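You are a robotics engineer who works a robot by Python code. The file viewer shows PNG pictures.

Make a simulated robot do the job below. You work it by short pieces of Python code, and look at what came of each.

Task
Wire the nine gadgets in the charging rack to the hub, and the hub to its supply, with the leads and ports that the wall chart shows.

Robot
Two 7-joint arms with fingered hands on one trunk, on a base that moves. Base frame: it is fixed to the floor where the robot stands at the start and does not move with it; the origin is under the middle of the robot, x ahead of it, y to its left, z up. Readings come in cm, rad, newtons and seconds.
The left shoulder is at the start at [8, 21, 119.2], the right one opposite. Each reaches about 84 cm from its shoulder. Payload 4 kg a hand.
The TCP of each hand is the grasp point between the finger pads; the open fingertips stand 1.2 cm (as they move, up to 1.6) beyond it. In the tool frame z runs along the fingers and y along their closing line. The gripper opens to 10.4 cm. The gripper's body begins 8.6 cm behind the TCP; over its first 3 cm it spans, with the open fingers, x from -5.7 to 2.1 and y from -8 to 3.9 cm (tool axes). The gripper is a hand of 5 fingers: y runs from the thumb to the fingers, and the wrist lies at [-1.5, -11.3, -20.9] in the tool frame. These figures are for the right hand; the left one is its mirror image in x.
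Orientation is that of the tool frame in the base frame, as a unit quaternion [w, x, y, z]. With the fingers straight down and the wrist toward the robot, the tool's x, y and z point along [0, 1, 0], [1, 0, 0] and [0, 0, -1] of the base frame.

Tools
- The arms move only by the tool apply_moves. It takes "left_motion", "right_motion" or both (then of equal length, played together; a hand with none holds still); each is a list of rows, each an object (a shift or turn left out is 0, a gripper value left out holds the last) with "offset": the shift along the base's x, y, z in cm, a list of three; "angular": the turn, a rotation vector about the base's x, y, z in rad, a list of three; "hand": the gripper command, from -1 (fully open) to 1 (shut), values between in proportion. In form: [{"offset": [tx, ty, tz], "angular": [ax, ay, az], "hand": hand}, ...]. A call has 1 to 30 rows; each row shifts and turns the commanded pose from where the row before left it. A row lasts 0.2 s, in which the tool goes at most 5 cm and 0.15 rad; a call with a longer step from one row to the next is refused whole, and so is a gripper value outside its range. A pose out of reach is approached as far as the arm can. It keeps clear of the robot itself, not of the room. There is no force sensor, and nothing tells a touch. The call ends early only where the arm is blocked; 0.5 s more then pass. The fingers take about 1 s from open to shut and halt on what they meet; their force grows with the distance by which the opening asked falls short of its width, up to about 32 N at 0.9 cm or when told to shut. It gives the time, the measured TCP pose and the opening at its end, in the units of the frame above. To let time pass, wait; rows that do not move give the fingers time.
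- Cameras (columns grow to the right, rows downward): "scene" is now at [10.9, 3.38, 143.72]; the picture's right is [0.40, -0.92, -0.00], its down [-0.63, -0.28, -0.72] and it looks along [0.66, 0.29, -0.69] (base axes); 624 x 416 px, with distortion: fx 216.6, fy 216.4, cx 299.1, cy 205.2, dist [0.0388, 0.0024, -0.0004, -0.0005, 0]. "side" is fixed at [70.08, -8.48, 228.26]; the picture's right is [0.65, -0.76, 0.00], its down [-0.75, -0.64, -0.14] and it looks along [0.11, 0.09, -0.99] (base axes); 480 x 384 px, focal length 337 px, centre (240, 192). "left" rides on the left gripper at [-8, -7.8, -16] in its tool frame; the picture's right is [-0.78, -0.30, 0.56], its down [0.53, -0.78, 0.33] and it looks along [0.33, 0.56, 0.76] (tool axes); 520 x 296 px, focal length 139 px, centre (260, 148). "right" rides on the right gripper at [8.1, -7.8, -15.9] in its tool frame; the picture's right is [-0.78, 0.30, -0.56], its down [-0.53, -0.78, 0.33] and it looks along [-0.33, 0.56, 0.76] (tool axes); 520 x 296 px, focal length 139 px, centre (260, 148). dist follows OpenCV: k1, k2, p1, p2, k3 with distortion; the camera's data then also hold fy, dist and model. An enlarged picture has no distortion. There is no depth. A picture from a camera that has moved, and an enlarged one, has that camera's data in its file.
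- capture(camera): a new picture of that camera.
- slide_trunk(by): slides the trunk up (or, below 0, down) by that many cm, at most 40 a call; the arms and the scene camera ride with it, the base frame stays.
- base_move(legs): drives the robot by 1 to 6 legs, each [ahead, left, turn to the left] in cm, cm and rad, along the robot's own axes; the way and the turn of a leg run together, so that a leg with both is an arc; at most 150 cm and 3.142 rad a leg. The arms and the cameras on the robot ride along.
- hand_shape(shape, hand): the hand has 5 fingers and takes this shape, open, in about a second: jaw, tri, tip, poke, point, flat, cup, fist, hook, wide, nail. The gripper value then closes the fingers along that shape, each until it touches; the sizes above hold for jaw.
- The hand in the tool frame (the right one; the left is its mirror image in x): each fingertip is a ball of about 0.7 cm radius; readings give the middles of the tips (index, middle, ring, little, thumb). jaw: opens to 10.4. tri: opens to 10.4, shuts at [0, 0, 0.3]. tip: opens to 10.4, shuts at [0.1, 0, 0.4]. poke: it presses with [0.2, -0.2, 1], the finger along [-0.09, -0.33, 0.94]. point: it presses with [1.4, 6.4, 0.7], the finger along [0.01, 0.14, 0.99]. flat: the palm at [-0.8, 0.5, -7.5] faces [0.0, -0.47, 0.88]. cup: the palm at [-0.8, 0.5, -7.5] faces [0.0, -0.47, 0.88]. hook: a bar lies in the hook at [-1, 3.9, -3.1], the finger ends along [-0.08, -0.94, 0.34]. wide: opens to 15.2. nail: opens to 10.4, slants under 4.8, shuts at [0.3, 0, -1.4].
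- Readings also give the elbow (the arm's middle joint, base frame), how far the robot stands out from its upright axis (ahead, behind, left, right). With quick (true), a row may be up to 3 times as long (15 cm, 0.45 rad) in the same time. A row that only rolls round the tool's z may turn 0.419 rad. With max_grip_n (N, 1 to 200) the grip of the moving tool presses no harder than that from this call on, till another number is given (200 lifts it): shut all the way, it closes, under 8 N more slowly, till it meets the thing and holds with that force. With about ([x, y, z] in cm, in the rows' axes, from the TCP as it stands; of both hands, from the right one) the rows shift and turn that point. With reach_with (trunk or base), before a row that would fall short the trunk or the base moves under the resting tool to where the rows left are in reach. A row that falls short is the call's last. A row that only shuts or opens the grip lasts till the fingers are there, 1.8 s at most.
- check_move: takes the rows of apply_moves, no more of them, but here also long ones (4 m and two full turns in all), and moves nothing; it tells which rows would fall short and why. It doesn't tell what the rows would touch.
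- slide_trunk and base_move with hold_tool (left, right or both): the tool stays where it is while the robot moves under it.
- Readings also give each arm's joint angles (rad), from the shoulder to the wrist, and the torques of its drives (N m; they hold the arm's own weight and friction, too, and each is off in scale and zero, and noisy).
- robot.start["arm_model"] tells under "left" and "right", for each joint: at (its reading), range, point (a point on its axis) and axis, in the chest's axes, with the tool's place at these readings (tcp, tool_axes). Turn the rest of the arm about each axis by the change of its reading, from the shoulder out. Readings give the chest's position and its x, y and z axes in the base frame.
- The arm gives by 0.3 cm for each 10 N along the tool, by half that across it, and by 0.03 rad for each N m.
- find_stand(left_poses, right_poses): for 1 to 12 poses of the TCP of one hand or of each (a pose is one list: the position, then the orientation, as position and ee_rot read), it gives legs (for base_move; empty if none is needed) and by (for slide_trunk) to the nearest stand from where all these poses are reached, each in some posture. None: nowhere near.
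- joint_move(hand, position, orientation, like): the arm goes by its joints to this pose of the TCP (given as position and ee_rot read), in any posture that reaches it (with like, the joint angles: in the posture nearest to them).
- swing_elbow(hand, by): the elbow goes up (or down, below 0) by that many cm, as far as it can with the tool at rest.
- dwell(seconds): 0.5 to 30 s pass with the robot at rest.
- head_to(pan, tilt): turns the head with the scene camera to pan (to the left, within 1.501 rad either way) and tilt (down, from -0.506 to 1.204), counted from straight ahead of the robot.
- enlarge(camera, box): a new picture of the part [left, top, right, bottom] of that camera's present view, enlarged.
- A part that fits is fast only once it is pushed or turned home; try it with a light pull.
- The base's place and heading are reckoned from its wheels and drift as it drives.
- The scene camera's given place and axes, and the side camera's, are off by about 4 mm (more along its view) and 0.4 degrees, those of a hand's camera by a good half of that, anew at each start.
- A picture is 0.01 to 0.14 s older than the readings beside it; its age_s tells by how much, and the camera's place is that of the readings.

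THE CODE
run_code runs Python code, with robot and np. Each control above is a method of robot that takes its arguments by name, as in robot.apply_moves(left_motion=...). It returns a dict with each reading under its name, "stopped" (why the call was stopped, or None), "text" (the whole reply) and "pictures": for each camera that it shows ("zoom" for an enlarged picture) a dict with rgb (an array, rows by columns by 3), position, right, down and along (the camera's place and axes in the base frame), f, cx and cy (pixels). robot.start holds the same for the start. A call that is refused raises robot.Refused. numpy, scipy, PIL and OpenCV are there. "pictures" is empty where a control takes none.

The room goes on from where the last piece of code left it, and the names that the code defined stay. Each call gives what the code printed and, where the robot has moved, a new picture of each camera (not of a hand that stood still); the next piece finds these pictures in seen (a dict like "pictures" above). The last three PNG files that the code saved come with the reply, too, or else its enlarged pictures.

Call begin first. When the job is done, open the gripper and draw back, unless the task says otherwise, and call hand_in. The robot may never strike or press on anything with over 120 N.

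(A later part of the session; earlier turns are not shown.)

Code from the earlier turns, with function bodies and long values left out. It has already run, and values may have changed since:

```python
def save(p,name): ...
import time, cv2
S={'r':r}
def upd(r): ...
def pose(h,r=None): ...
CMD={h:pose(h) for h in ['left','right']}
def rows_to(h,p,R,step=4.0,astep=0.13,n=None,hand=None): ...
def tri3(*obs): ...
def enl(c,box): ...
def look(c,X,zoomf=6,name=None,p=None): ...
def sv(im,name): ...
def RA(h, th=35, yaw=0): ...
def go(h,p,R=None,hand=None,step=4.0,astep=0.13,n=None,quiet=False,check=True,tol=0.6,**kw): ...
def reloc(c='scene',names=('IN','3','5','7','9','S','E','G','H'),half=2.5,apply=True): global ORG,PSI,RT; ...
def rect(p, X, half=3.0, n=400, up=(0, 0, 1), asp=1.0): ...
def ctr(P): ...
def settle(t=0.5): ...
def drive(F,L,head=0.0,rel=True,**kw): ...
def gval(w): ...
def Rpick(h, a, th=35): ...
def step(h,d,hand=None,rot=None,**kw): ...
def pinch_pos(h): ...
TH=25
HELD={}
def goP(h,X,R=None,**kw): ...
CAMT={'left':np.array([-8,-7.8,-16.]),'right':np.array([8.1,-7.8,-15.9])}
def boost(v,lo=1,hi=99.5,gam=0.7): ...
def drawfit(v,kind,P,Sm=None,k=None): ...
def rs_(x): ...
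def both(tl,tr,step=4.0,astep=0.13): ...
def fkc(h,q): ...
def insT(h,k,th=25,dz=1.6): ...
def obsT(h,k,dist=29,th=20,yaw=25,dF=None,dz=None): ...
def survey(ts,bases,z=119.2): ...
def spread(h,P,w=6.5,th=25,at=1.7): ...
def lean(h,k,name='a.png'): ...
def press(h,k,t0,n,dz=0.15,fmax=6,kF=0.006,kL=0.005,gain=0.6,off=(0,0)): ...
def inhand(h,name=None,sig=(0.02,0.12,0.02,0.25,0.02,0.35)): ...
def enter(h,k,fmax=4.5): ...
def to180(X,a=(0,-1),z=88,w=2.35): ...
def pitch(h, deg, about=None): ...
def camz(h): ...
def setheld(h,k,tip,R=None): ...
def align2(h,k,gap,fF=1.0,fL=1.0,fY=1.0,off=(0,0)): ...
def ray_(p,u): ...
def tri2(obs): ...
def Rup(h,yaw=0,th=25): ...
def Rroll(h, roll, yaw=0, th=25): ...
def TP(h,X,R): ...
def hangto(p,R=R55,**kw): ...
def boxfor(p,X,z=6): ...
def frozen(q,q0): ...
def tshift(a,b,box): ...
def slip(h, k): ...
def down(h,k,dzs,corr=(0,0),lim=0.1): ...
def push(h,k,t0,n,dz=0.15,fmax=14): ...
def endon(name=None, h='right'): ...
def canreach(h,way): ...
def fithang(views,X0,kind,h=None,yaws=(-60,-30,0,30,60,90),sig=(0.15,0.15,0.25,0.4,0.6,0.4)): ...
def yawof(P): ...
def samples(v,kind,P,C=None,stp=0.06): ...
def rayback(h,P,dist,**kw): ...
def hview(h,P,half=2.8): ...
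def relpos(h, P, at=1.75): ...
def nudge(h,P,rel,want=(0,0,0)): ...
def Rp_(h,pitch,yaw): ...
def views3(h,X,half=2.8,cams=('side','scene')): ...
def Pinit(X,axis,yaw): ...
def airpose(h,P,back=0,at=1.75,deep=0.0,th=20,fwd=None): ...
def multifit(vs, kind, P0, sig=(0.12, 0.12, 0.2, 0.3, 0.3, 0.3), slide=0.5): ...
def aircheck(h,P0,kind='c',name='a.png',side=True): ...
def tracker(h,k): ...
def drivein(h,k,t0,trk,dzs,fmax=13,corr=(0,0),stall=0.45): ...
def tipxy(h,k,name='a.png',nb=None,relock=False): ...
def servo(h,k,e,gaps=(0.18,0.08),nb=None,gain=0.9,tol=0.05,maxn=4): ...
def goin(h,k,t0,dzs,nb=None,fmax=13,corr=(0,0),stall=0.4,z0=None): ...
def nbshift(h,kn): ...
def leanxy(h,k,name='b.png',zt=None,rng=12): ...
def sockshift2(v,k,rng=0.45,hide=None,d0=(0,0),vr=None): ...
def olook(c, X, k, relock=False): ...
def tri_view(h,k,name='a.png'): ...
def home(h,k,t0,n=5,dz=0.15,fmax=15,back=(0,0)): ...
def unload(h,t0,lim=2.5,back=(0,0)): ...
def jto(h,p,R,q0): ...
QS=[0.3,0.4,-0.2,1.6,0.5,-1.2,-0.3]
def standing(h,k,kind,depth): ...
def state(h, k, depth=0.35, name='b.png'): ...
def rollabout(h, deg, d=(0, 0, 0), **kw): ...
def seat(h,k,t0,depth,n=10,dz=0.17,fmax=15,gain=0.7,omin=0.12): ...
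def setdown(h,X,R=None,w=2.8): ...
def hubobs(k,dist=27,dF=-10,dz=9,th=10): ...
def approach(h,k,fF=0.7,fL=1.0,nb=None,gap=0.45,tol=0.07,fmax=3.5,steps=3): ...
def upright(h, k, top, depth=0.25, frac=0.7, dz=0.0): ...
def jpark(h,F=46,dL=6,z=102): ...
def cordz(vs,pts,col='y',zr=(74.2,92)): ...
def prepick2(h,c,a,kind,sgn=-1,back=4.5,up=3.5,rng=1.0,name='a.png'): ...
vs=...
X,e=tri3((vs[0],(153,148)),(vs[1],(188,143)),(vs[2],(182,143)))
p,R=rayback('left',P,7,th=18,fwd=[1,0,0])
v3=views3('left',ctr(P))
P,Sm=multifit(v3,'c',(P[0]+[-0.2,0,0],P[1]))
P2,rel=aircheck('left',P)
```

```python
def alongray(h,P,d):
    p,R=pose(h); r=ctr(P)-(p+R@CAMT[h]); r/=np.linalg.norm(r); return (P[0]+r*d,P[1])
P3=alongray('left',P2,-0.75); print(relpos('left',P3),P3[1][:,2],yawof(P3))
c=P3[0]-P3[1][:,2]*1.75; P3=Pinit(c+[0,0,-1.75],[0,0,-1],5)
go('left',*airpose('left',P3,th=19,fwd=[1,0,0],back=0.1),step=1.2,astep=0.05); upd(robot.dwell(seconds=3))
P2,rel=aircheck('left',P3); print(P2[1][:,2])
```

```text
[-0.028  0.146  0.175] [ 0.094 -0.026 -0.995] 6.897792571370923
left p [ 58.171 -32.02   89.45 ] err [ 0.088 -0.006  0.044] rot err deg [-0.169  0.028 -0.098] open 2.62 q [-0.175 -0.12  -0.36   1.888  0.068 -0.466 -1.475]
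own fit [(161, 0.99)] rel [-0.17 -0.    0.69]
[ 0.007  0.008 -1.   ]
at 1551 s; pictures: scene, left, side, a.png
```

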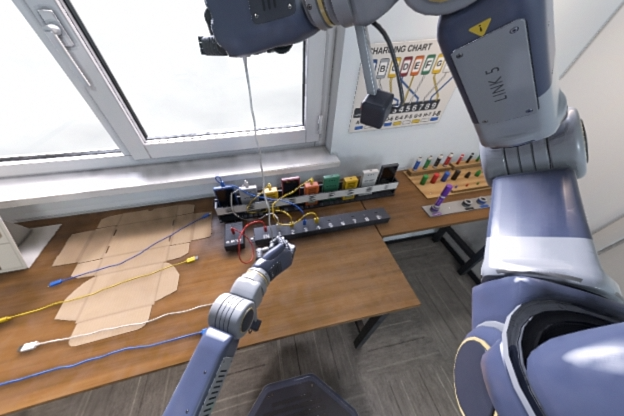

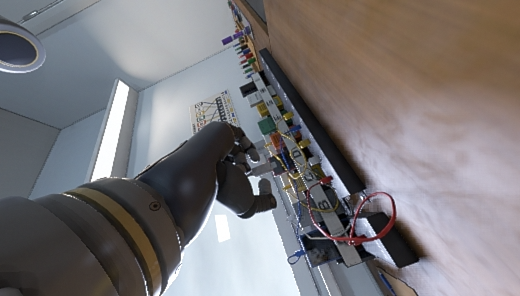

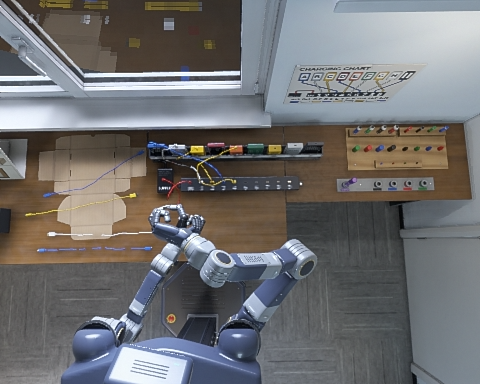

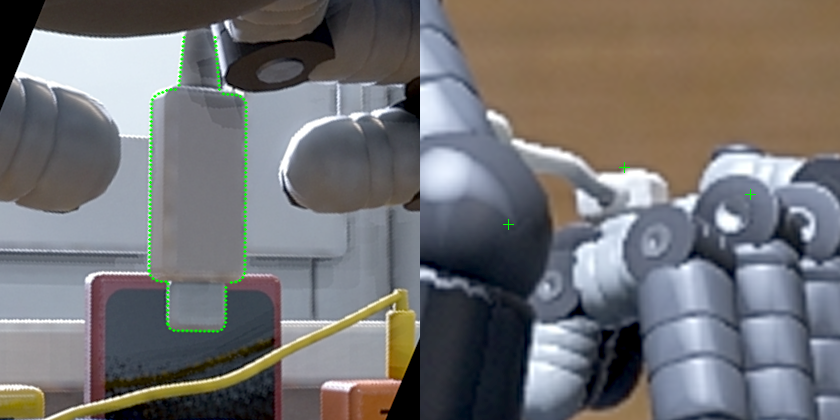

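```python
nudge('left',P2,(-0.1,-0.1,0.15)); upd(robot.dwell(seconds=1))
step('left',[0,0,0],hand=1.0,max_grip_n=3); settle(); print(S['r']['left_opening'])
step('left',[0,0,0],hand=1.0,max_grip_n=9); settle(); print(S['r']['left_opening'],S['r']['left_fingertips'][0],S['r']['left_fingertips'][4])
c=pinch_pos('left'); P3=Pinit(c+[0.1,0,-1.75],[0,0,-1],5)
P2,rel=aircheck('left',P3); print(P2[1][:,2],yawof(P2))
```

```text
0.77
0.63 [-0.55, 0.8, -1.31] [-0.13, -1.25, -1.53]
own fit [(159, 0.85)] rel [-0.2   0.12  0.2 ]
[ 0.017  0.118 -0.993] 6.154442879842259
at 1556 s; pictures: scene, left, side, a.png
```

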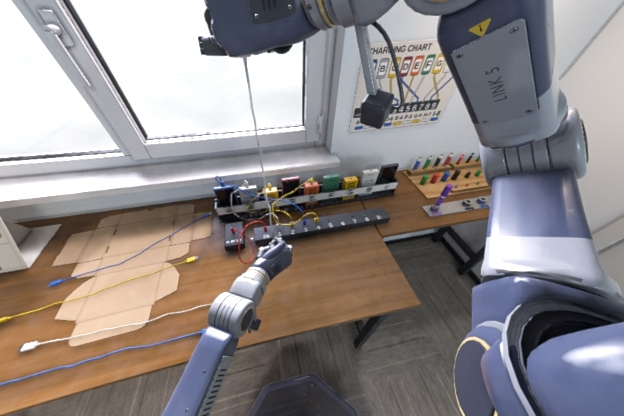

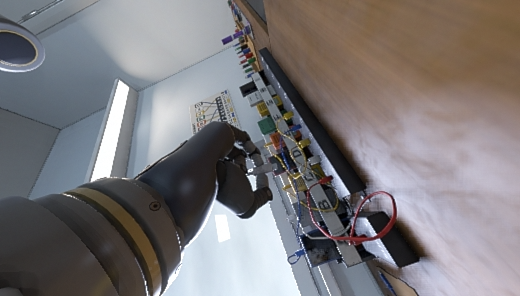

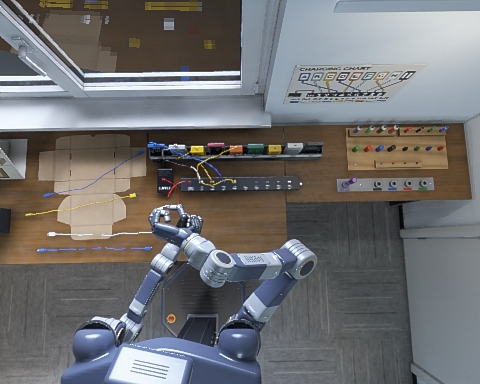

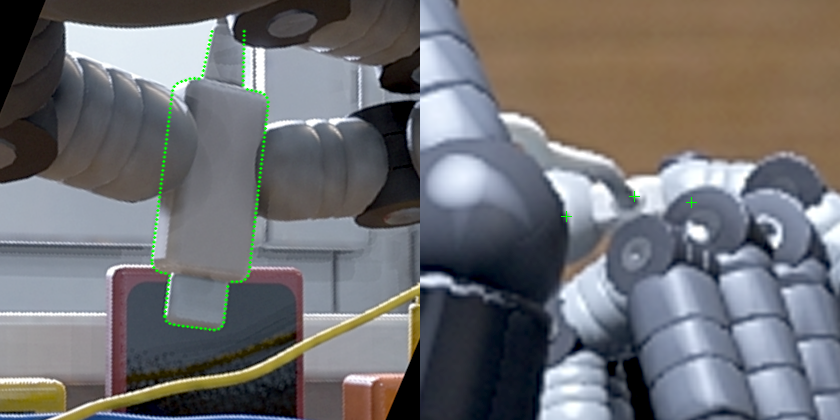

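```python
def sethand(h,kind,P):
    p,R=pose(h); HELD[h]=dict(kind=kind,P=(R.T@(P[0]-p),R.T@P[1]))
sethand('left','c',P2)
def canboth(way):
    c0=dict(CMD); L=[];Rr=[]
    for (Xl,Rl),(Xr,R_) in way:
        tl=TP('left',Xl,Rl); tr=TP('right',Xr,R_); n=max(len(rows_to(h,*t,10,0.4)) for h,t in (('left',tl),('right',tr)))
        L+=rows_to('left',*tl,n=n); Rr+=rows_to('right',*tr,n=n); CMD['left']=tl; CMD['right']=tr
    CMD.update(c0); t=robot.check_move(left_motion=L[:30],right_motion=Rr[:30])['text']; return t.startswith('every row is in reach'),t[:200]
Rp=Rpick('right',(0,1),TH)
for roll,yaw,th in ((150,0,19),(150,-15,19),(130,0,19),(160,0,0),(150,0,-10),(150,-30,19)):
    way=[(([58,-20,105],Rroll('left',60,0,19)),([58,-42,122],Rroll('right',40,10))),
         (([58,-20,122],Rroll('left',110,yaw,th)),([58,-42,105],Rroll('right',70,0))),
         (([58,-28,136],Rroll('left',roll,yaw,th)),([58,-37,92],Rp))]
    print(roll,yaw,th,canboth(way))
```

```text
150 0 19 (False, 'right hand would fall short: row 10, 11 (row 10: joint 5, 7 at its end (1 is at the shoulder); short by 1.0 cm and 0.105 rad; another posture of the arm reaches the last pose; with reach_with the robo')
150 -15 19 (False, 'right hand would fall short: row 10, 11 (row 10: joint 5, 7 at its end (1 is at the shoulder); short by 1.0 cm and 0.105 rad; another posture of the arm reaches the last pose; with reach_with the robo')
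130 0 19 (False, 'right hand would fall short: row 10, 11 (row 10: joint 5, 7 at its end (1 is at the shoulder); short by 1.0 cm and 0.105 rad; another posture of the arm reaches the last pose; with reach_with the robo')
160 0 0 (False, 'right hand would fall short: row 10, 11 (row 10: joint 5, 7 at its end (1 is at the shoulder); short by 1.0 cm and 0.105 rad; another posture of the arm reaches the last pose; with reach_with the robo')
150 0 -10 (False, 'right hand would fall short: row 10, 11 (row 10: joint 5, 7 at its end (1 is at the shoulder); short by 1.0 cm and 0.105 rad; another posture of the arm reaches the last pose; with reach_with the robo')
150 -30 19 (False, 'right hand would fall short: row 10, 11 (row 10: joint 5, 7 at its end (1 is at the shoulder); short by 1.0 cm and 0.105 rad; another posture of the arm reaches the last pose; with reach_with the robo')
at 1556 s; pictures: scene, side
```

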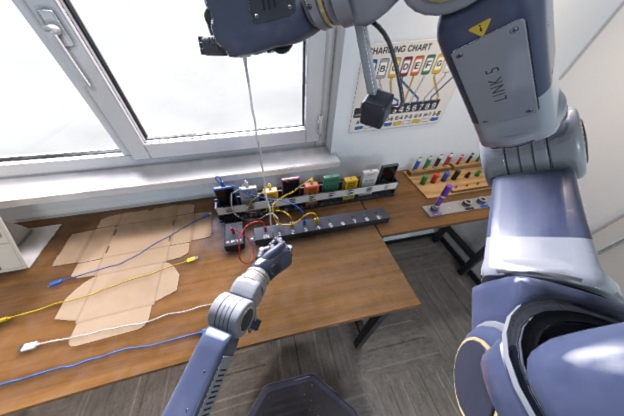

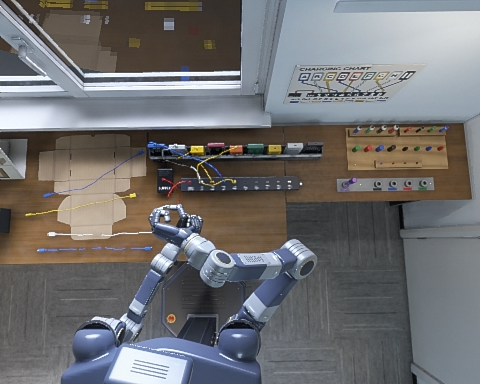

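```python
R0=RA('right',20,10)
for roll,yaw,th in ((150,0,19),(150,-15,19),(130,0,19),(160,0,0),(150,0,-10),(150,-30,19)):
    way=[(([58,-20,105],Rroll('left',60,0,19)),([58,-42,122],R0)),
         (([58,-20,122],Rroll('left',110,yaw,th)),([58,-42,105],R0)),
         (([58,-28,136],Rroll('left',roll,yaw,th)),([58,-36,93],R0))]
    print(roll,yaw,th,canboth(way))
```

```text
150 0 19 (True, 'every row is in reach\nleft fingertips at the last pose, as now bent (base frame): [[61.7, 17.9, 136.7], [58.7, 15.6, 133.8], [58.1, 16.0, 132.1], [57.6, 16.4, 130.9], [62.8, 16.6, 135.3]]\nright finger')
150 -15 19 (True, 'every row is in reach\nleft fingertips at the last pose, as now bent (base frame): [[61.9, 18.0, 136.7], [58.3, 16.5, 133.8], [57.9, 17.1, 132.1], [57.5, 17.6, 130.9], [62.6, 16.4, 135.3]]\nright finger')
130 0 19 (True, 'every row is in reach\nleft fingertips at the last pose, as now bent (base frame): [[61.9, 17.7, 136.9], [58.2, 16.1, 134.3], [57.2, 16.9, 132.9], [56.6, 17.5, 132.0], [62.6, 16.8, 134.9]]\nright finger')
160 0 0 (True, 'every row is in reach\nleft fingertips at the last pose, as now bent (base frame): [[61.7, 18.1, 136.5], [58.8, 14.6, 134.9], [58.0, 14.4, 133.3], [57.5, 14.3, 132.1], [62.9, 16.5, 135.5]]\nright finger')
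150 0 -10 (True, 'every row is in reach\nleft fingertips at the last pose, as now bent (base frame): [[61.8, 18.0, 136.6], [58.9, 14.3, 135.7], [57.8, 14.1, 134.2], [56.9, 13.9, 133.2], [62.8, 16.5, 135.3]]\nright finger')
150 -30 19 (True, 'every row is in reach\nleft fingertips at the last pose, as now bent (base frame): [[62.0, 18.0, 136.7], [58.2, 17.5, 133.8], [57.9, 18.2, 132.1], [57.7, 18.8, 130.9], [62.3, 16.3, 135.3]]\nright finger')
at 1556 s; pictures: scene, side
```

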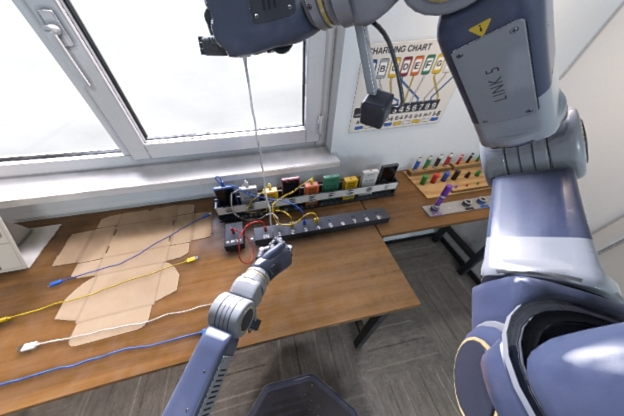

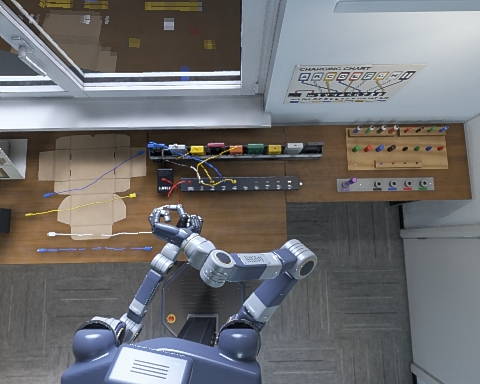

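```python
way=[(([55,-22,103],Rroll('left',0,0,19)),([64,-40,120],R0)),
     (([54,-22,120],Rroll('left',25,0,19)),([66,-38,104],R0)),
     (([54,-24,128],Rroll('left',150,0,10)),([64,-37,99],R0)),
     (([58,-28,137],Rroll('left',160,0,5)),([58,-36,98],R0))]
ok=canboth(way); print(ok)
if ok[0]:
    for (Xl,Rl),(Xr,Rr) in way[:3]: both(TP('left',Xl,Rl),TP('right',Xr,Rr))
```

```text
(True, 'every row is in reach\nleft fingertips at the last pose, as now bent (base frame): [[61.7, 18.0, 137.6], [58.8, 14.7, 135.6], [58.1, 14.6, 133.9], [57.6, 14.6, 132.7], [62.9, 16.5, 136.5]]\nright finger')
left p [ 56.633 -22.025 102.67 ] err [ 0.19  -0.025 -0.066] rot err deg [-0.115  0.142  0.211] open 0.63 q [-0.03   0.012 -0.035  2.3    0.634 -1.141 -1.831]
right p [ 65.144 -39.703 119.78 ] err [-0.272  0.047  0.069] rot err deg [-0.1   -0.014  0.109] open 1.12 q [ 0.82   1.26  -0.922  1.883 -1.765  0.976  1.817]
left p [ 55.558 -22.061 119.66 ] err [ 0.116  0.05  -0.101] rot err deg [ 0.19  -0.071  0.073] open 0.63 q [ 0.012  0.552  0.059  2.393  0.773 -1.431 -1.194]
right p [ 67.461 -37.913 103.92 ] err [ 0.045 -0.162  0.209] rot err deg [-0.117  0.157  0.18 ] open 1.12 q [ 0.876  0.848 -1.215  1.824 -1.955  0.74   1.499]
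left p [ 55.471 -23.883 127.98 ] err [ 0.005  0.135 -0.05 ] rot err deg [ 0.101  0.225 -0.016] open 0.62 q [-1.218  0.531  0.377  2.053 -1.827 -0.983  1.911]
right p [ 65.184 -36.893  98.99 ] err [-0.232 -0.142  0.279] rot err deg [-0.117  0.157  0.18 ] open 1.12 q [ 0.974  0.693 -1.354  1.852 -2.026  0.675  1.405]
at 1564 s; pictures: scene, right, left, side
```

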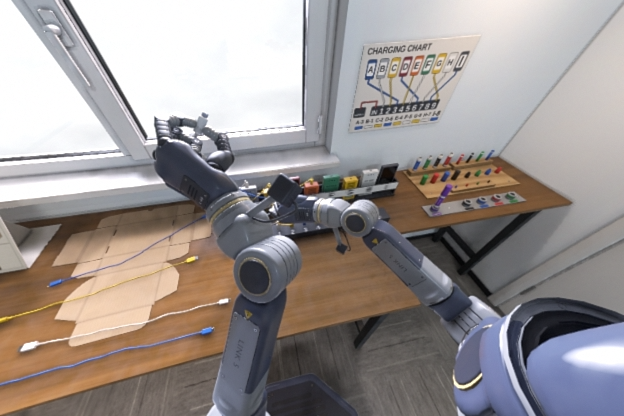

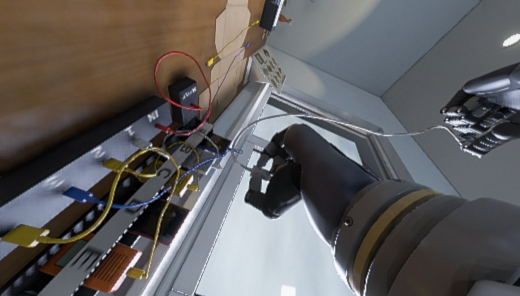

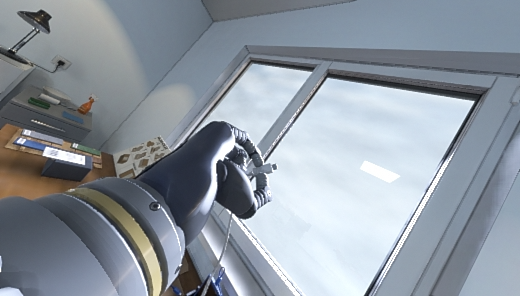

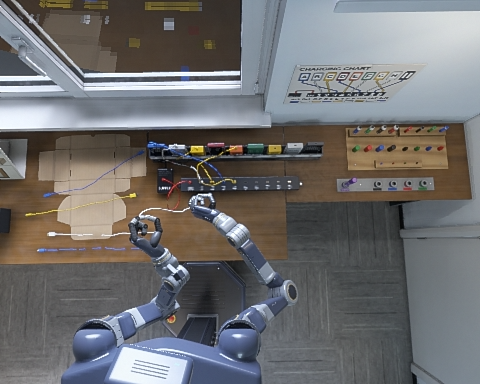

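```python
both(TP('left',[58,-31,138],Rroll('left',160,0,5)),TP('right',[58,-37,99],R0))
step('right',[0,0,0],hand=gval(4.5)); HELD.pop('right',None)
step('right',[-7,-4,-2],n=4); step('right',[0,0,0],hand=gval(2.9))
upd(robot.dwell(seconds=10)); print(S['r']['left_opening'])
X=np.array([58,-31,88.]); vs=[boost(rect(look(c,X,z),X,7,420)) for c,z in (('right',2.5),('scene',5),('side',6))]; S['vs']=vs
sv(np.hstack([v['rgb'] for v in vs]),'a.png')
```

```text
left p [ 59.476 -31.064 137.81 ] err [ 0.013 -0.095 -0.103] rot err deg [ 0.097 -0.109  0.109] open 0.64 q [-1.203  1.107  0.302  1.595 -1.934 -1.14   1.878]
right p [ 59.446 -36.909  99.13 ] err [ 0.03  -0.158  0.419] rot err deg [ 0.333  0.092 -0.08 ] open 1.0 q [ 1.223  0.55  -1.534  2.063 -2.14   0.756  1.424]
0.64
at 1581 s; pictures: scene, right, left, side, a.png
```

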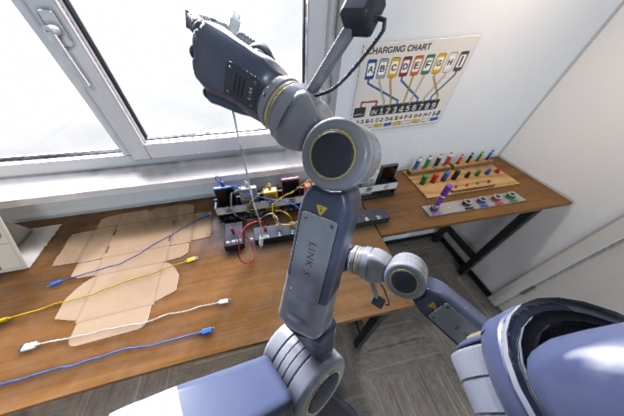

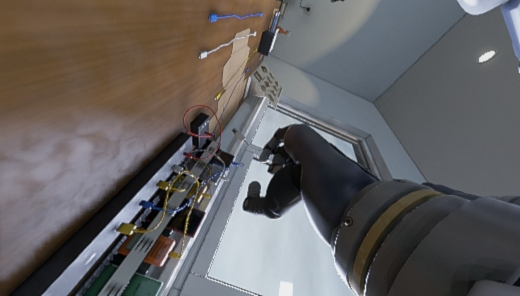

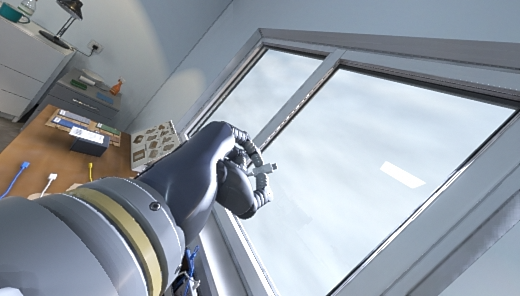

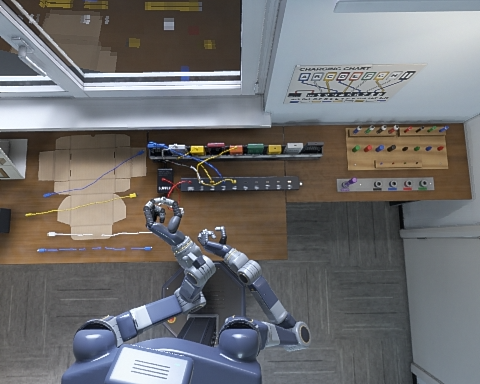

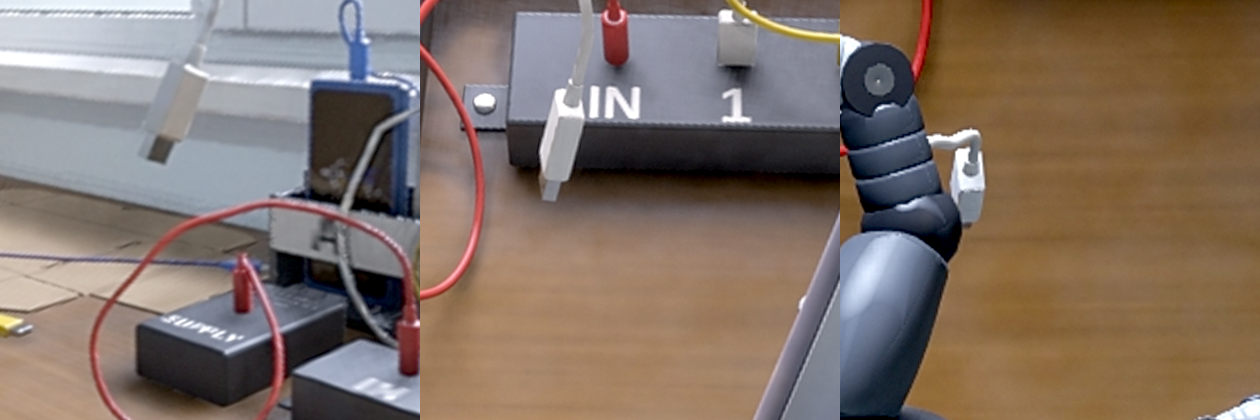

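```python
print(canreach('left',[([58,-33,138],Rroll('left',160,-45,5))]))
goP('left',[58,-33,138],Rroll('left',160,-45,5),astep=0.05,quiet=True)
step('right',[-1,-6,-3],n=3)
upd(robot.dwell(seconds=12)); print(S['r']['left_opening'],S['r']['left_joint angles'])
X=np.array([58,-32,89.5]); vs=[boost(rect(look(c,X,z),X,7,420)) for c,z in (('right',2.5),('scene',5),('side',6))]; S['vs']=vs
sv(np.hstack([v['rgb'] for v in vs]),'a.png')
```

```text
(True, 'every row is in reach\nleft fingertips at the last pose, as now bent (base frame): [[65.7, 14.5, 138.5], [61.4, 14.2, 136.6], [60.8, 14.7, 134.8], [60.5, 15.0, 1')
0.64 [-1.175, 1.093, 0.51, 2.03, -0.625, -0.949, 1.009]
at 1598 s; pictures: scene, right, left, side, a.png
```

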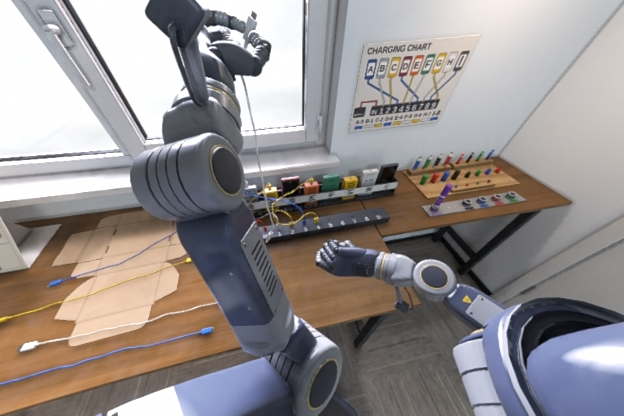

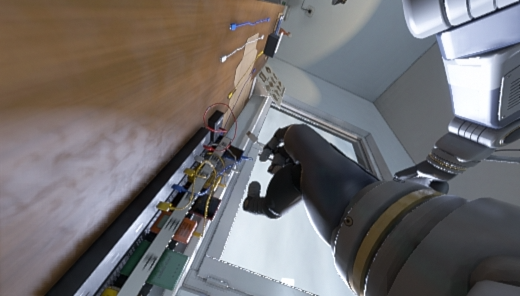

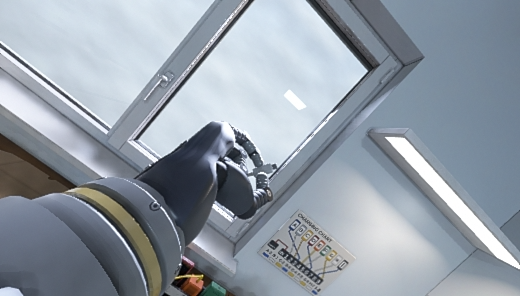

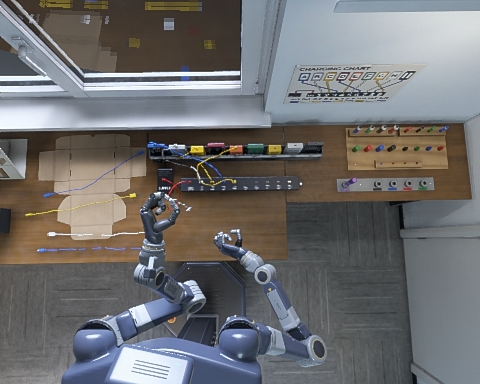

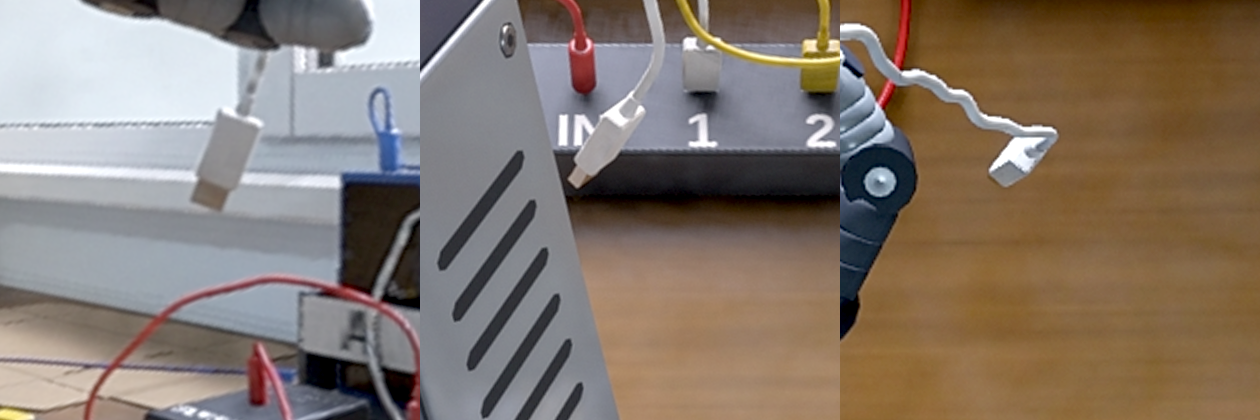

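```python
Xt,e1=tri3((vs[0],(208,204)),(vs[1],(156,184)),(vs[2],(163,180))); Xr,e2=tri3((vs[0],(243,114)),(vs[1],(212,103)),(vs[2],(196,148)))
a=Xt-Xr; print(Xt,Xr,np.linalg.norm(a),e1,e2); a/=np.linalg.norm(a); print(a)
Pi=Pinit(Xr+a*2.6,a,48)
v3=views3('right',ctr(Pi))
P,Sm=multifit(v3,'a',Pi,sig=(0.15,0.15,0.3,0.3,0.3,0.3)); P,Sm=multifit(v3,'a',P)
sv(np.hstack([drawfit(v,'a',P,s) for v,s in zip(v3,Sm)]),'a.png')
p,R=rayback('right',P,5,th=22,fwd=[0.7,0.7,0]); print(p,R.round(2), p+R@CAMT['right'])
```

```text
[ 59.112 -30.385  89.507] [ 59.766 -31.991  92.778] 3.702060459035 [0.221, 0.199, 0.117] [0.171, 0.164, 0.021]
[-0.177  0.434 -0.884]
at [ 59.4  -30.77  90.34] axis [-0.1   0.41 -0.9 ] yaw 52.9 [(215, 0.97), (113, 0.67), (166, 0.96)]
at [ 59.4  -30.77  90.34] axis [-0.1   0.41 -0.9 ] yaw 52.9 [(215, 0.97), (113, 0.67), (166, 0.96)]
[ 58.967 -34.507  89.686] [[-0.34 -0.75  0.57]
 [ 0.12  0.57  0.82]
 [-0.93  0.34 -0.1 ]] [ 53.009 -50.944  81.109]
at 1598 s; pictures: a.png
```

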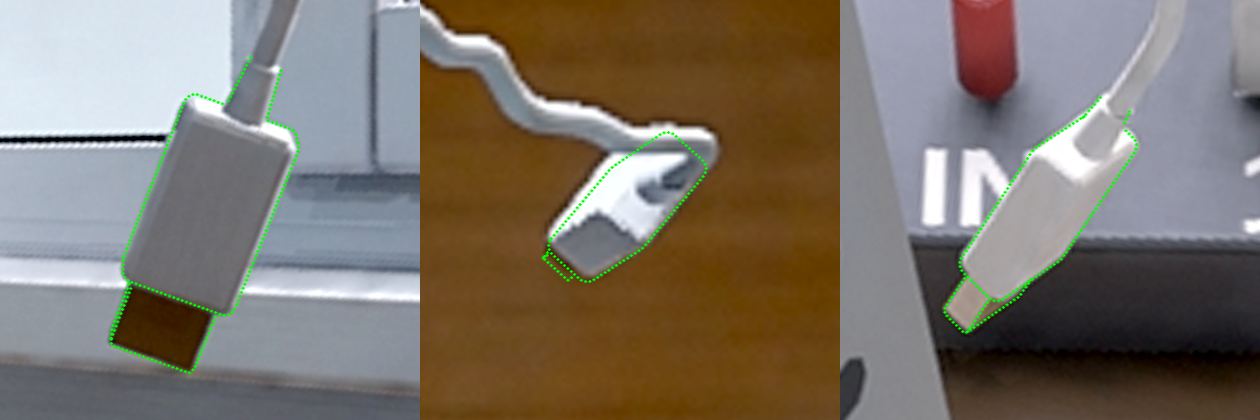

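```python
FW=[0.7,0.7,0]
go('right',*rayback('right',P,5,th=22,fwd=FW),astep=0.1); upd(robot.dwell(seconds=4))
v3=views3('right',ctr(P))
P,Sm=multifit(v3,'a',P,sig=(0.15,0.15,0.3,0.4,0.4,0.4)); P,Sm=multifit(v3,'a',P)
sv(np.hstack([drawfit(v,'a',P,s) for v,s in zip(v3,Sm)]),'a.png')
```

```text
right p [ 58.751 -34.534  89.87 ] err [-0.216 -0.027  0.184] rot err deg [-0.029  0.219  0.373] open 2.93 q [ 0.885  0.731 -1.491  1.115 -0.597  1.319  0.016]
at [ 59.58 -31.    90.29] axis [-0.09  0.42 -0.9 ] yaw 53.9 [(220, 0.94), (113, 0.93), (164, 0.98)]
at [ 59.58 -31.    90.29] axis [-0.09  0.42 -0.9 ] yaw 53.9 [(220, 0.94), (113, 0.93), (164, 0.98)]
at 1604 s; pictures: scene, right, side, a.png
```

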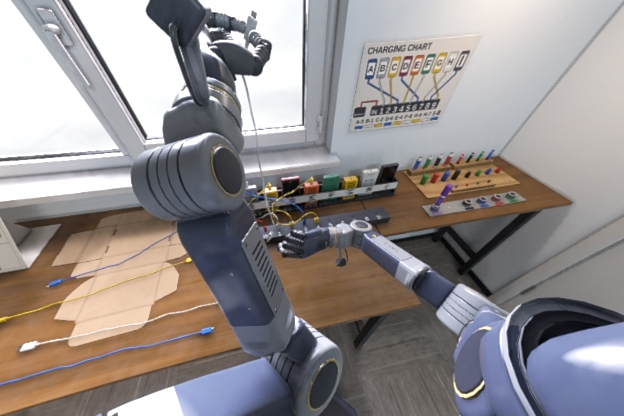

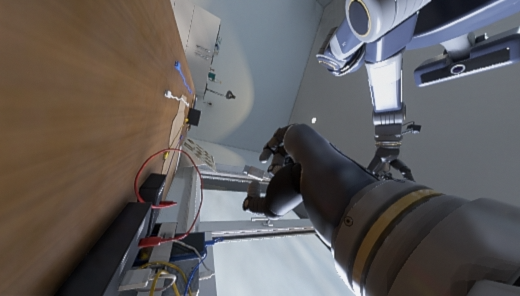

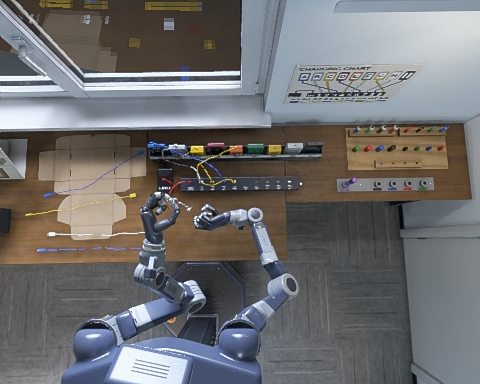

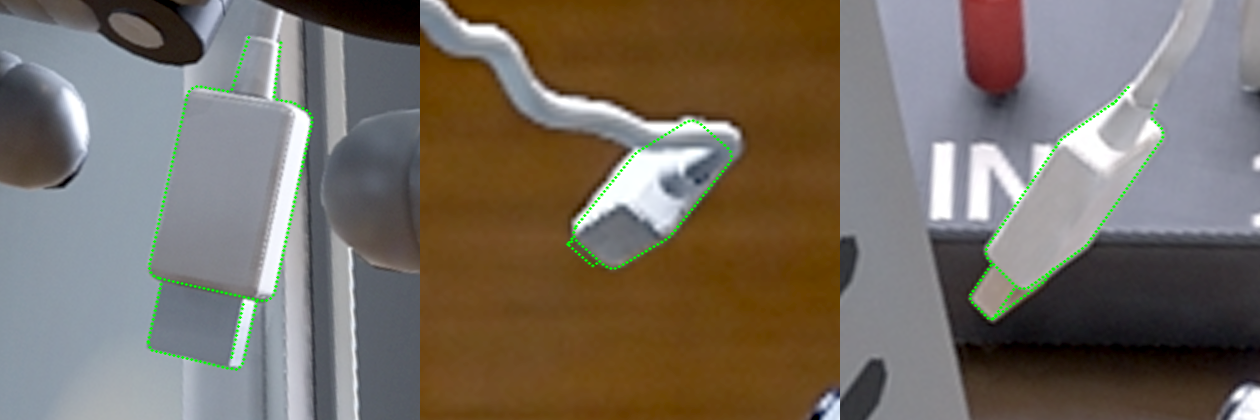

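```python
go('right',*rayback('right',P,2.0,th=22,fwd=FW),step=1.2)
go('right',*airpose('right',P,th=22,fwd=FW,back=0.1),step=0.8); upd(robot.dwell(seconds=3))
P2,rel=aircheck('right',P,'a'); print(P2[1][:,2],yawof(P2),relpos('right',P))
```

```text
right p [ 59.812 -32.213  91.04 ] err [-0.169  0.005 -0.002] rot err deg [0.028 0.286 0.075] open 2.93 q [ 0.796  0.747 -1.45   1.108 -0.578  1.274  0.014]
right p [ 60.369 -30.475  91.93 ] err [-0.063  0.136 -0.043] rot err deg [0.028 0.286 0.075] open 2.93 q [ 0.754  0.757 -1.435  1.122 -0.571  1.23   0.031]
own fit [(219, 1.0)] rel [-0.14 -0.14  0.49]
[-0.051  0.435 -0.899] 52.781216444562205 [-0.014 -0.145  0.088]
at 1609 s; pictures: scene, right, side, a.png
```

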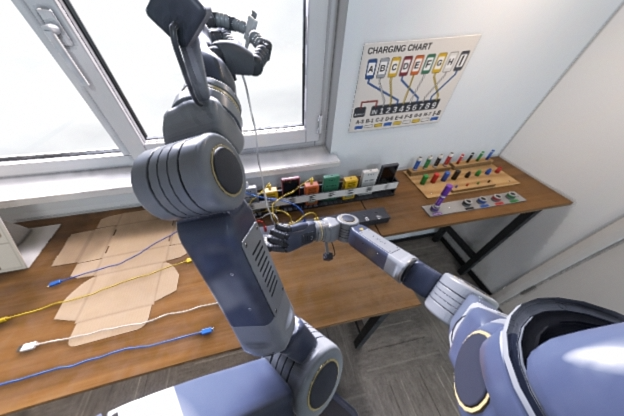

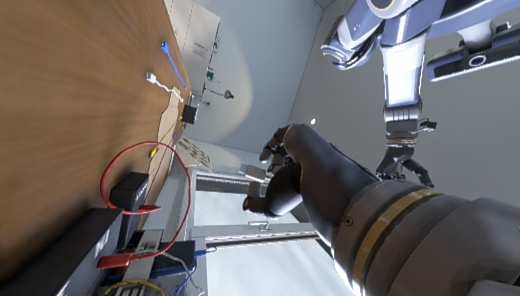

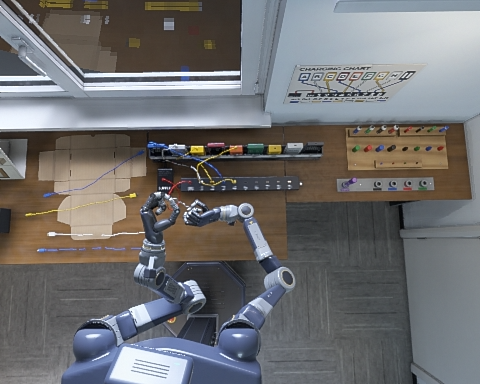

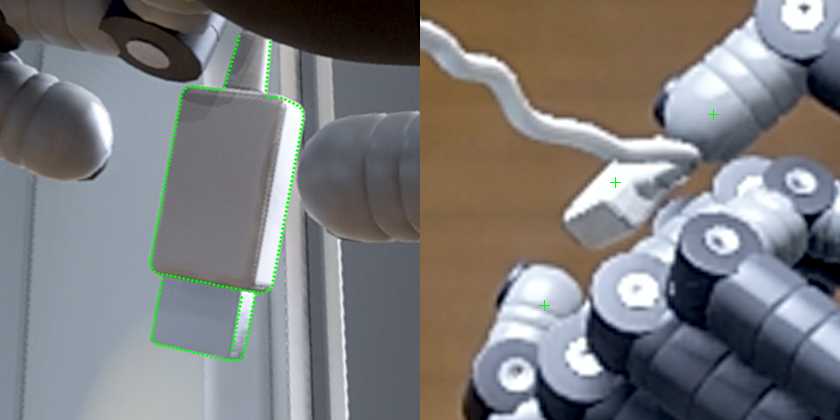

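```python
nudge('right',P2,(-0.1,-0.1,0.3)); upd(robot.dwell(seconds=1))
step('right',[0,0,0],hand=1.0,max_grip_n=3); settle(); print(S['r']['right_opening'])
step('right',[0,0,0],hand=1.0,max_grip_n=9); settle(); print(S['r']['right_opening'],S['r']['right_fingertips'][0],S['r']['right_fingertips'][4])
P3=(pinch_pos('right')+P2[1][:,2]*1.75,P2[1])
P2,rel=aircheck('right',P3,'a'); print(P2[1][:,2],yawof(P2)); sethand('right','a',P2)
for h in ('left','right'):
    Ph=HELD[h]['P']; print(h,Ph[1].round(2))
```

```text
1.03
0.82 [0.44, 1.06, -1.2] [0.16, -1.44, -1.53]
own fit [(219, 0.91)] rel [0.24 0.22 0.07]
[-0.027  0.406 -0.914] 55.0278730003936
left [[ 0.1   0.35 -0.93]
 [-0.99 -0.02 -0.12]
 [-0.06  0.94  0.35]]
right [[ 0.07 -0.4   0.91]
 [ 1.    0.04 -0.06]
 [-0.01  0.92  0.4 ]]
at 1615 s; pictures: scene, right, side, a.png
```

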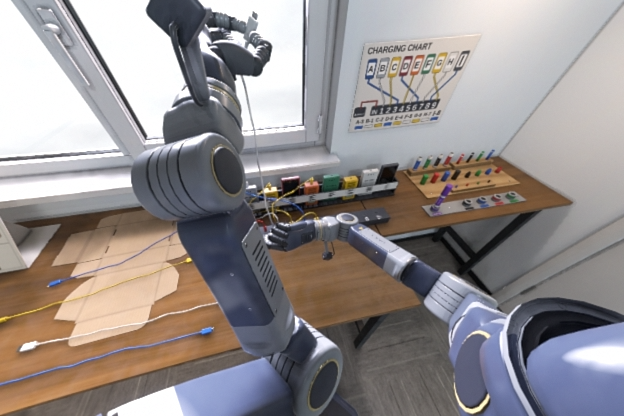

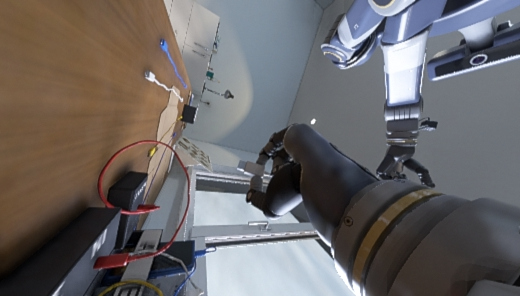

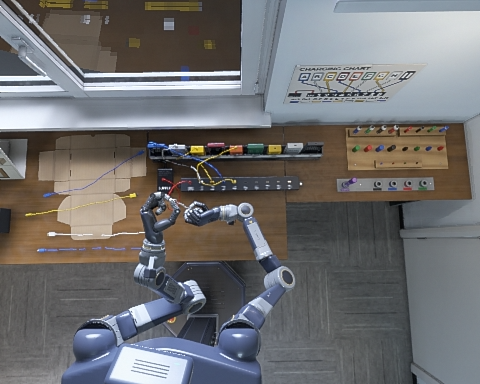

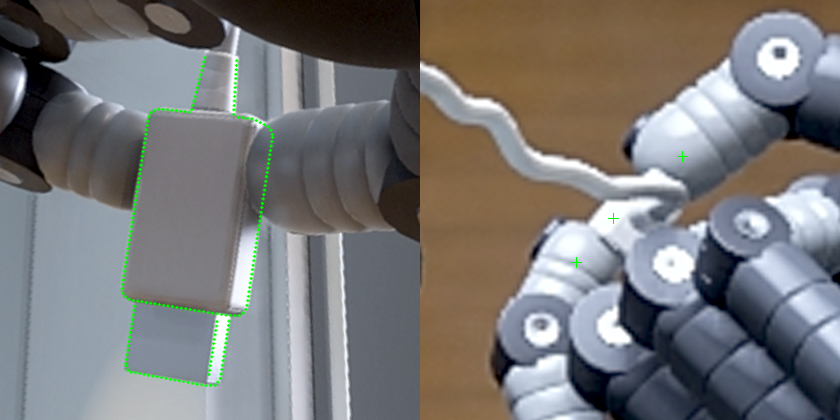

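```python
way=[(([55,-27,127],Rroll('left',150,-25,10)),([63,-38,97],RA('right',23,25))),
     (([54,-24,114],Rroll('left',25,-10,19)),([63,-42,98],RA('right',23,10))),
     (([55,-20,96],Rroll('left',0,-10,22)),([57,-44,96],RA('right',23,10)))]
ok=canboth(way); print(ok)
if ok[0]:
    for (Xl,Rl),(Xr,Rr) in way: both(TP('left',Xl,Rl),TP('right',Xr,Rr))
```

```text
(True, 'every row is in reach\nleft fingertips at the last pose, as now bent (base frame): [[55.0, 20.4, 95.8], [51.4, 19.3, 98.6], [51.2, 19.4, 100.5], [51.2, 19.5, 101.7], [53.8, 22.2, 96.1]]\nright fingertip')
left p [ 56.317 -27.795 126.79 ] err [-0.004 -0.159 -0.24 ] rot err deg [-0.013  0.104 -0.182] open 0.57 q [-1.487  0.496  0.829  2.21  -1.218 -0.527  1.634]
right p [ 64.075 -37.595  96.51 ] err [-0.212 -0.195 -0.126] rot err deg [-0.004  0.036  0.036] open 0.81 q [ 1.021  1.187 -1.723  1.684 -0.927  0.468  0.684]
left p [ 55.246 -24.357 113.88 ] err [-0.155  0.003  0.119] rot err deg [ 0.376  0.393 -0.414] open 0.55 q [-0.014  0.3    0.131  2.304  1.052 -1.302 -1.515]
right p [ 64.13  -41.753  97.65 ] err [-0.269  0.     0.014] rot err deg [0.202 0.082 0.011] open 0.82 q [ 1.087  1.408 -1.916  1.854 -0.951  0.056  0.927]
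left p [ 56.142 -20.485  95.52 ] err [-0.263 -0.237 -0.141] rot err deg [-0.162 -0.072 -0.068] open 0.62 q [ 0.031 -0.075  0.131  2.112  1.028 -1.239 -2.251]
right p [ 58.367 -43.744  95.78 ] err [-0.032  0.009  0.144] rot err deg [0.15  0.132 0.168] open 0.82 q [ 1.318  1.318 -2.011  2.007 -1.012  0.082  0.813]
at 1622 s; pictures: scene, right, left, side
```

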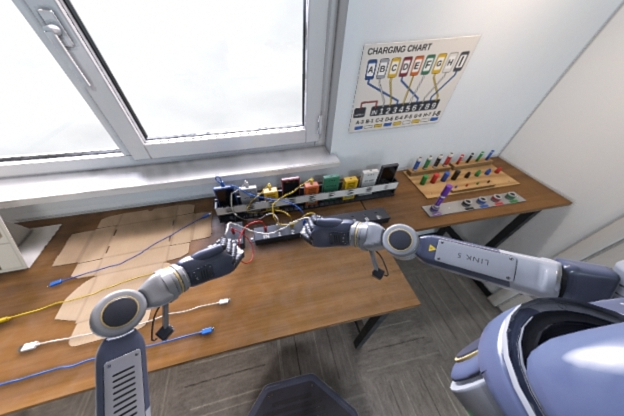

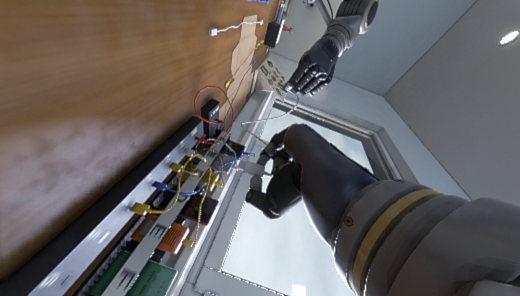

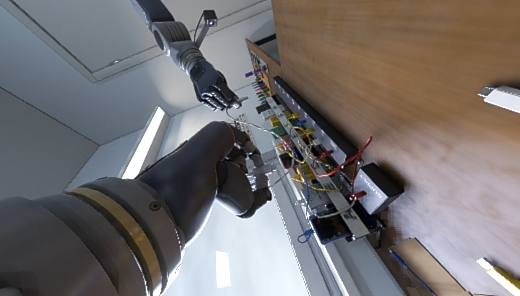

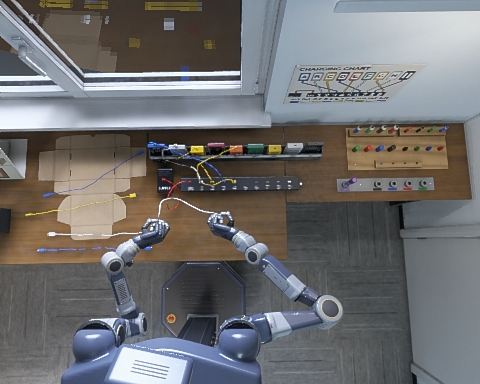

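```python
both(TP('left',[54,-18,100],CMD['left'][1]),TP('right',[54,-46,100],CMD['right'][1]))
drive(10.5,-50,rel=False)
reloc(names=('IN','S','5','6','7','8','9','F','G','H','I','D'),apply=False)
print(S['r']['left_opening'],S['r']['right_opening'])
```

```text
left p [ 55.263 -18.527  99.57 ] err [-0.142 -0.279 -0.091] rot err deg [-0.047  0.226 -0.238] open 0.62 q [ 0.082  0.016  0.187  2.201  1.049 -1.415 -2.145]
right p [ 55.315 -45.545  99.73 ] err [-0.085  0.209  0.094] rot err deg [0.15  0.132 0.168] open 0.82 q [ 1.471  1.421 -1.951  2.149 -0.96   0.155  0.836]
base (array([ 10.799, -50.196]), np.float64(-0.009809951302304998))
reloc n 7 deg 0.151 shift [-0.01   0.039] res 0.049
0.62 0.82
at 1626 s; pictures: scene, right, left, side, 4285_zoom.png, 4286_zoom.png, 4287_zoom.png
```

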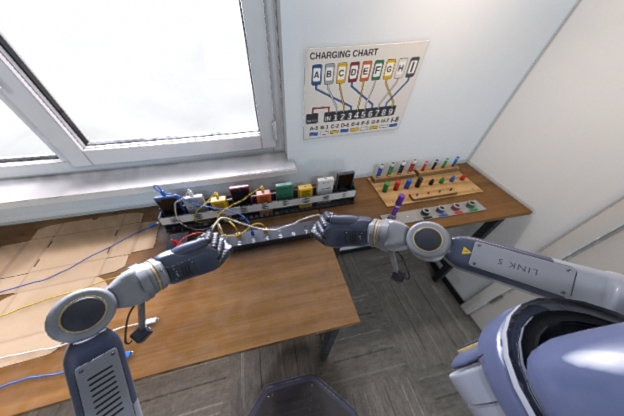

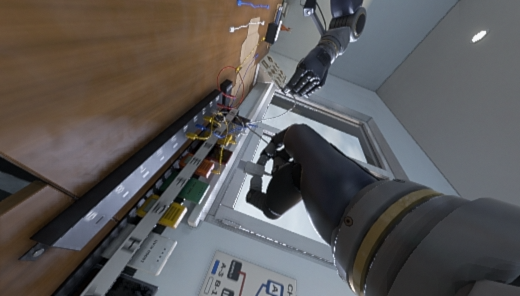

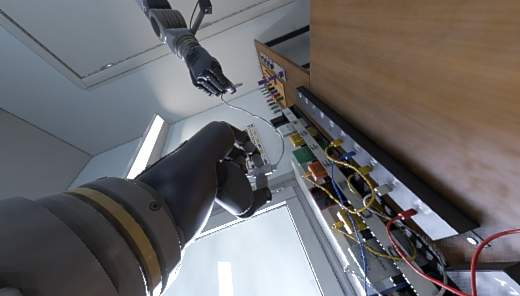

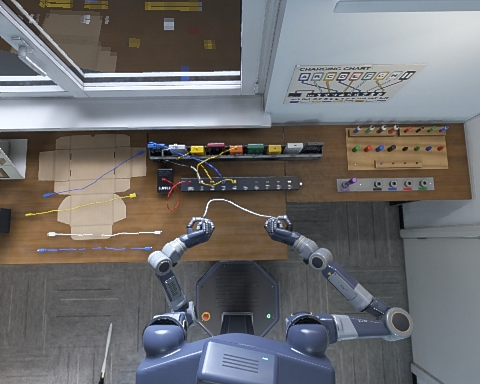

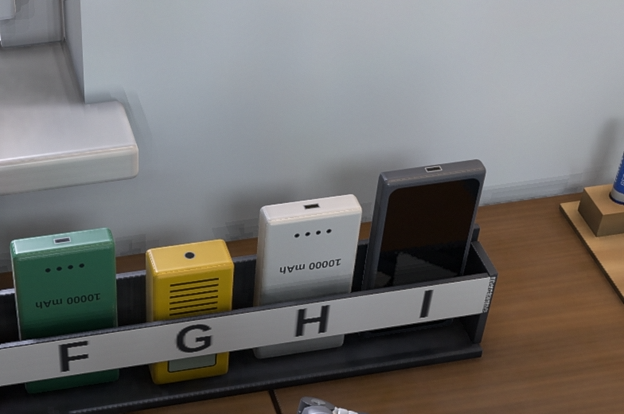

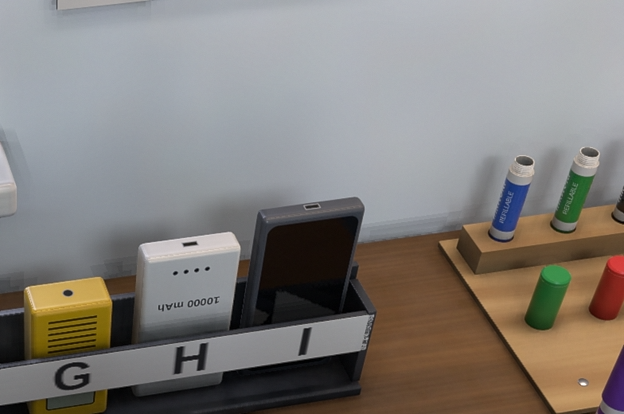

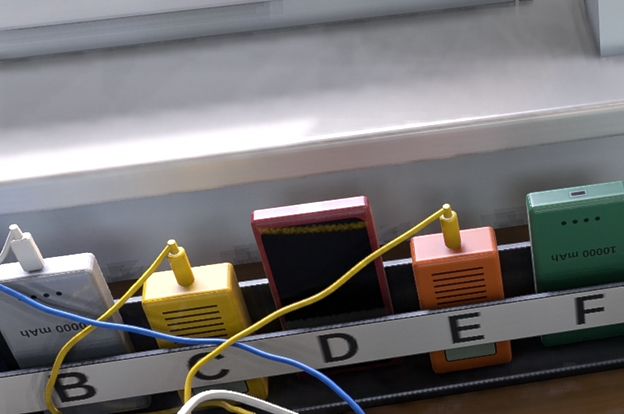

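```python
reloc(names=('IN','S','5','6','7','8','9','F','G','H','I','D'))
q=enl('side',[45,290,165,384]); save(q,'a.png')
s0=robot.start['pictures']['side']['rgb']; sv(cv2.resize(s0,None,fx=2,fy=2),'b.png')
print(S['r']['base position'] if 'base position' in S['r'] else [k for k in S['r']])
```

```text
reloc n 7 deg 0.151 shift [-0.01   0.039] res 0.049
['stopped', 'text', 'time_s', 'left_position', 'left_ee_rot', 'left_opening', 'left_shape', 'left_fingertips', 'left_joint angles', 'left_joint torques', 'left_elbow', 'right_position', 'right_ee_rot', 'right_opening', 'right_shape', 'right_fingertips', 'right_joint angles', 'right_joint torques', 'right_elbow', 'trunk travel left (down, up)', 'robot x, y, heading', 'stands out', 'chest position', 'chest axes', 'head pan, tilt', 'pictures']
at 1626 s; pictures: a.png, b.png
```

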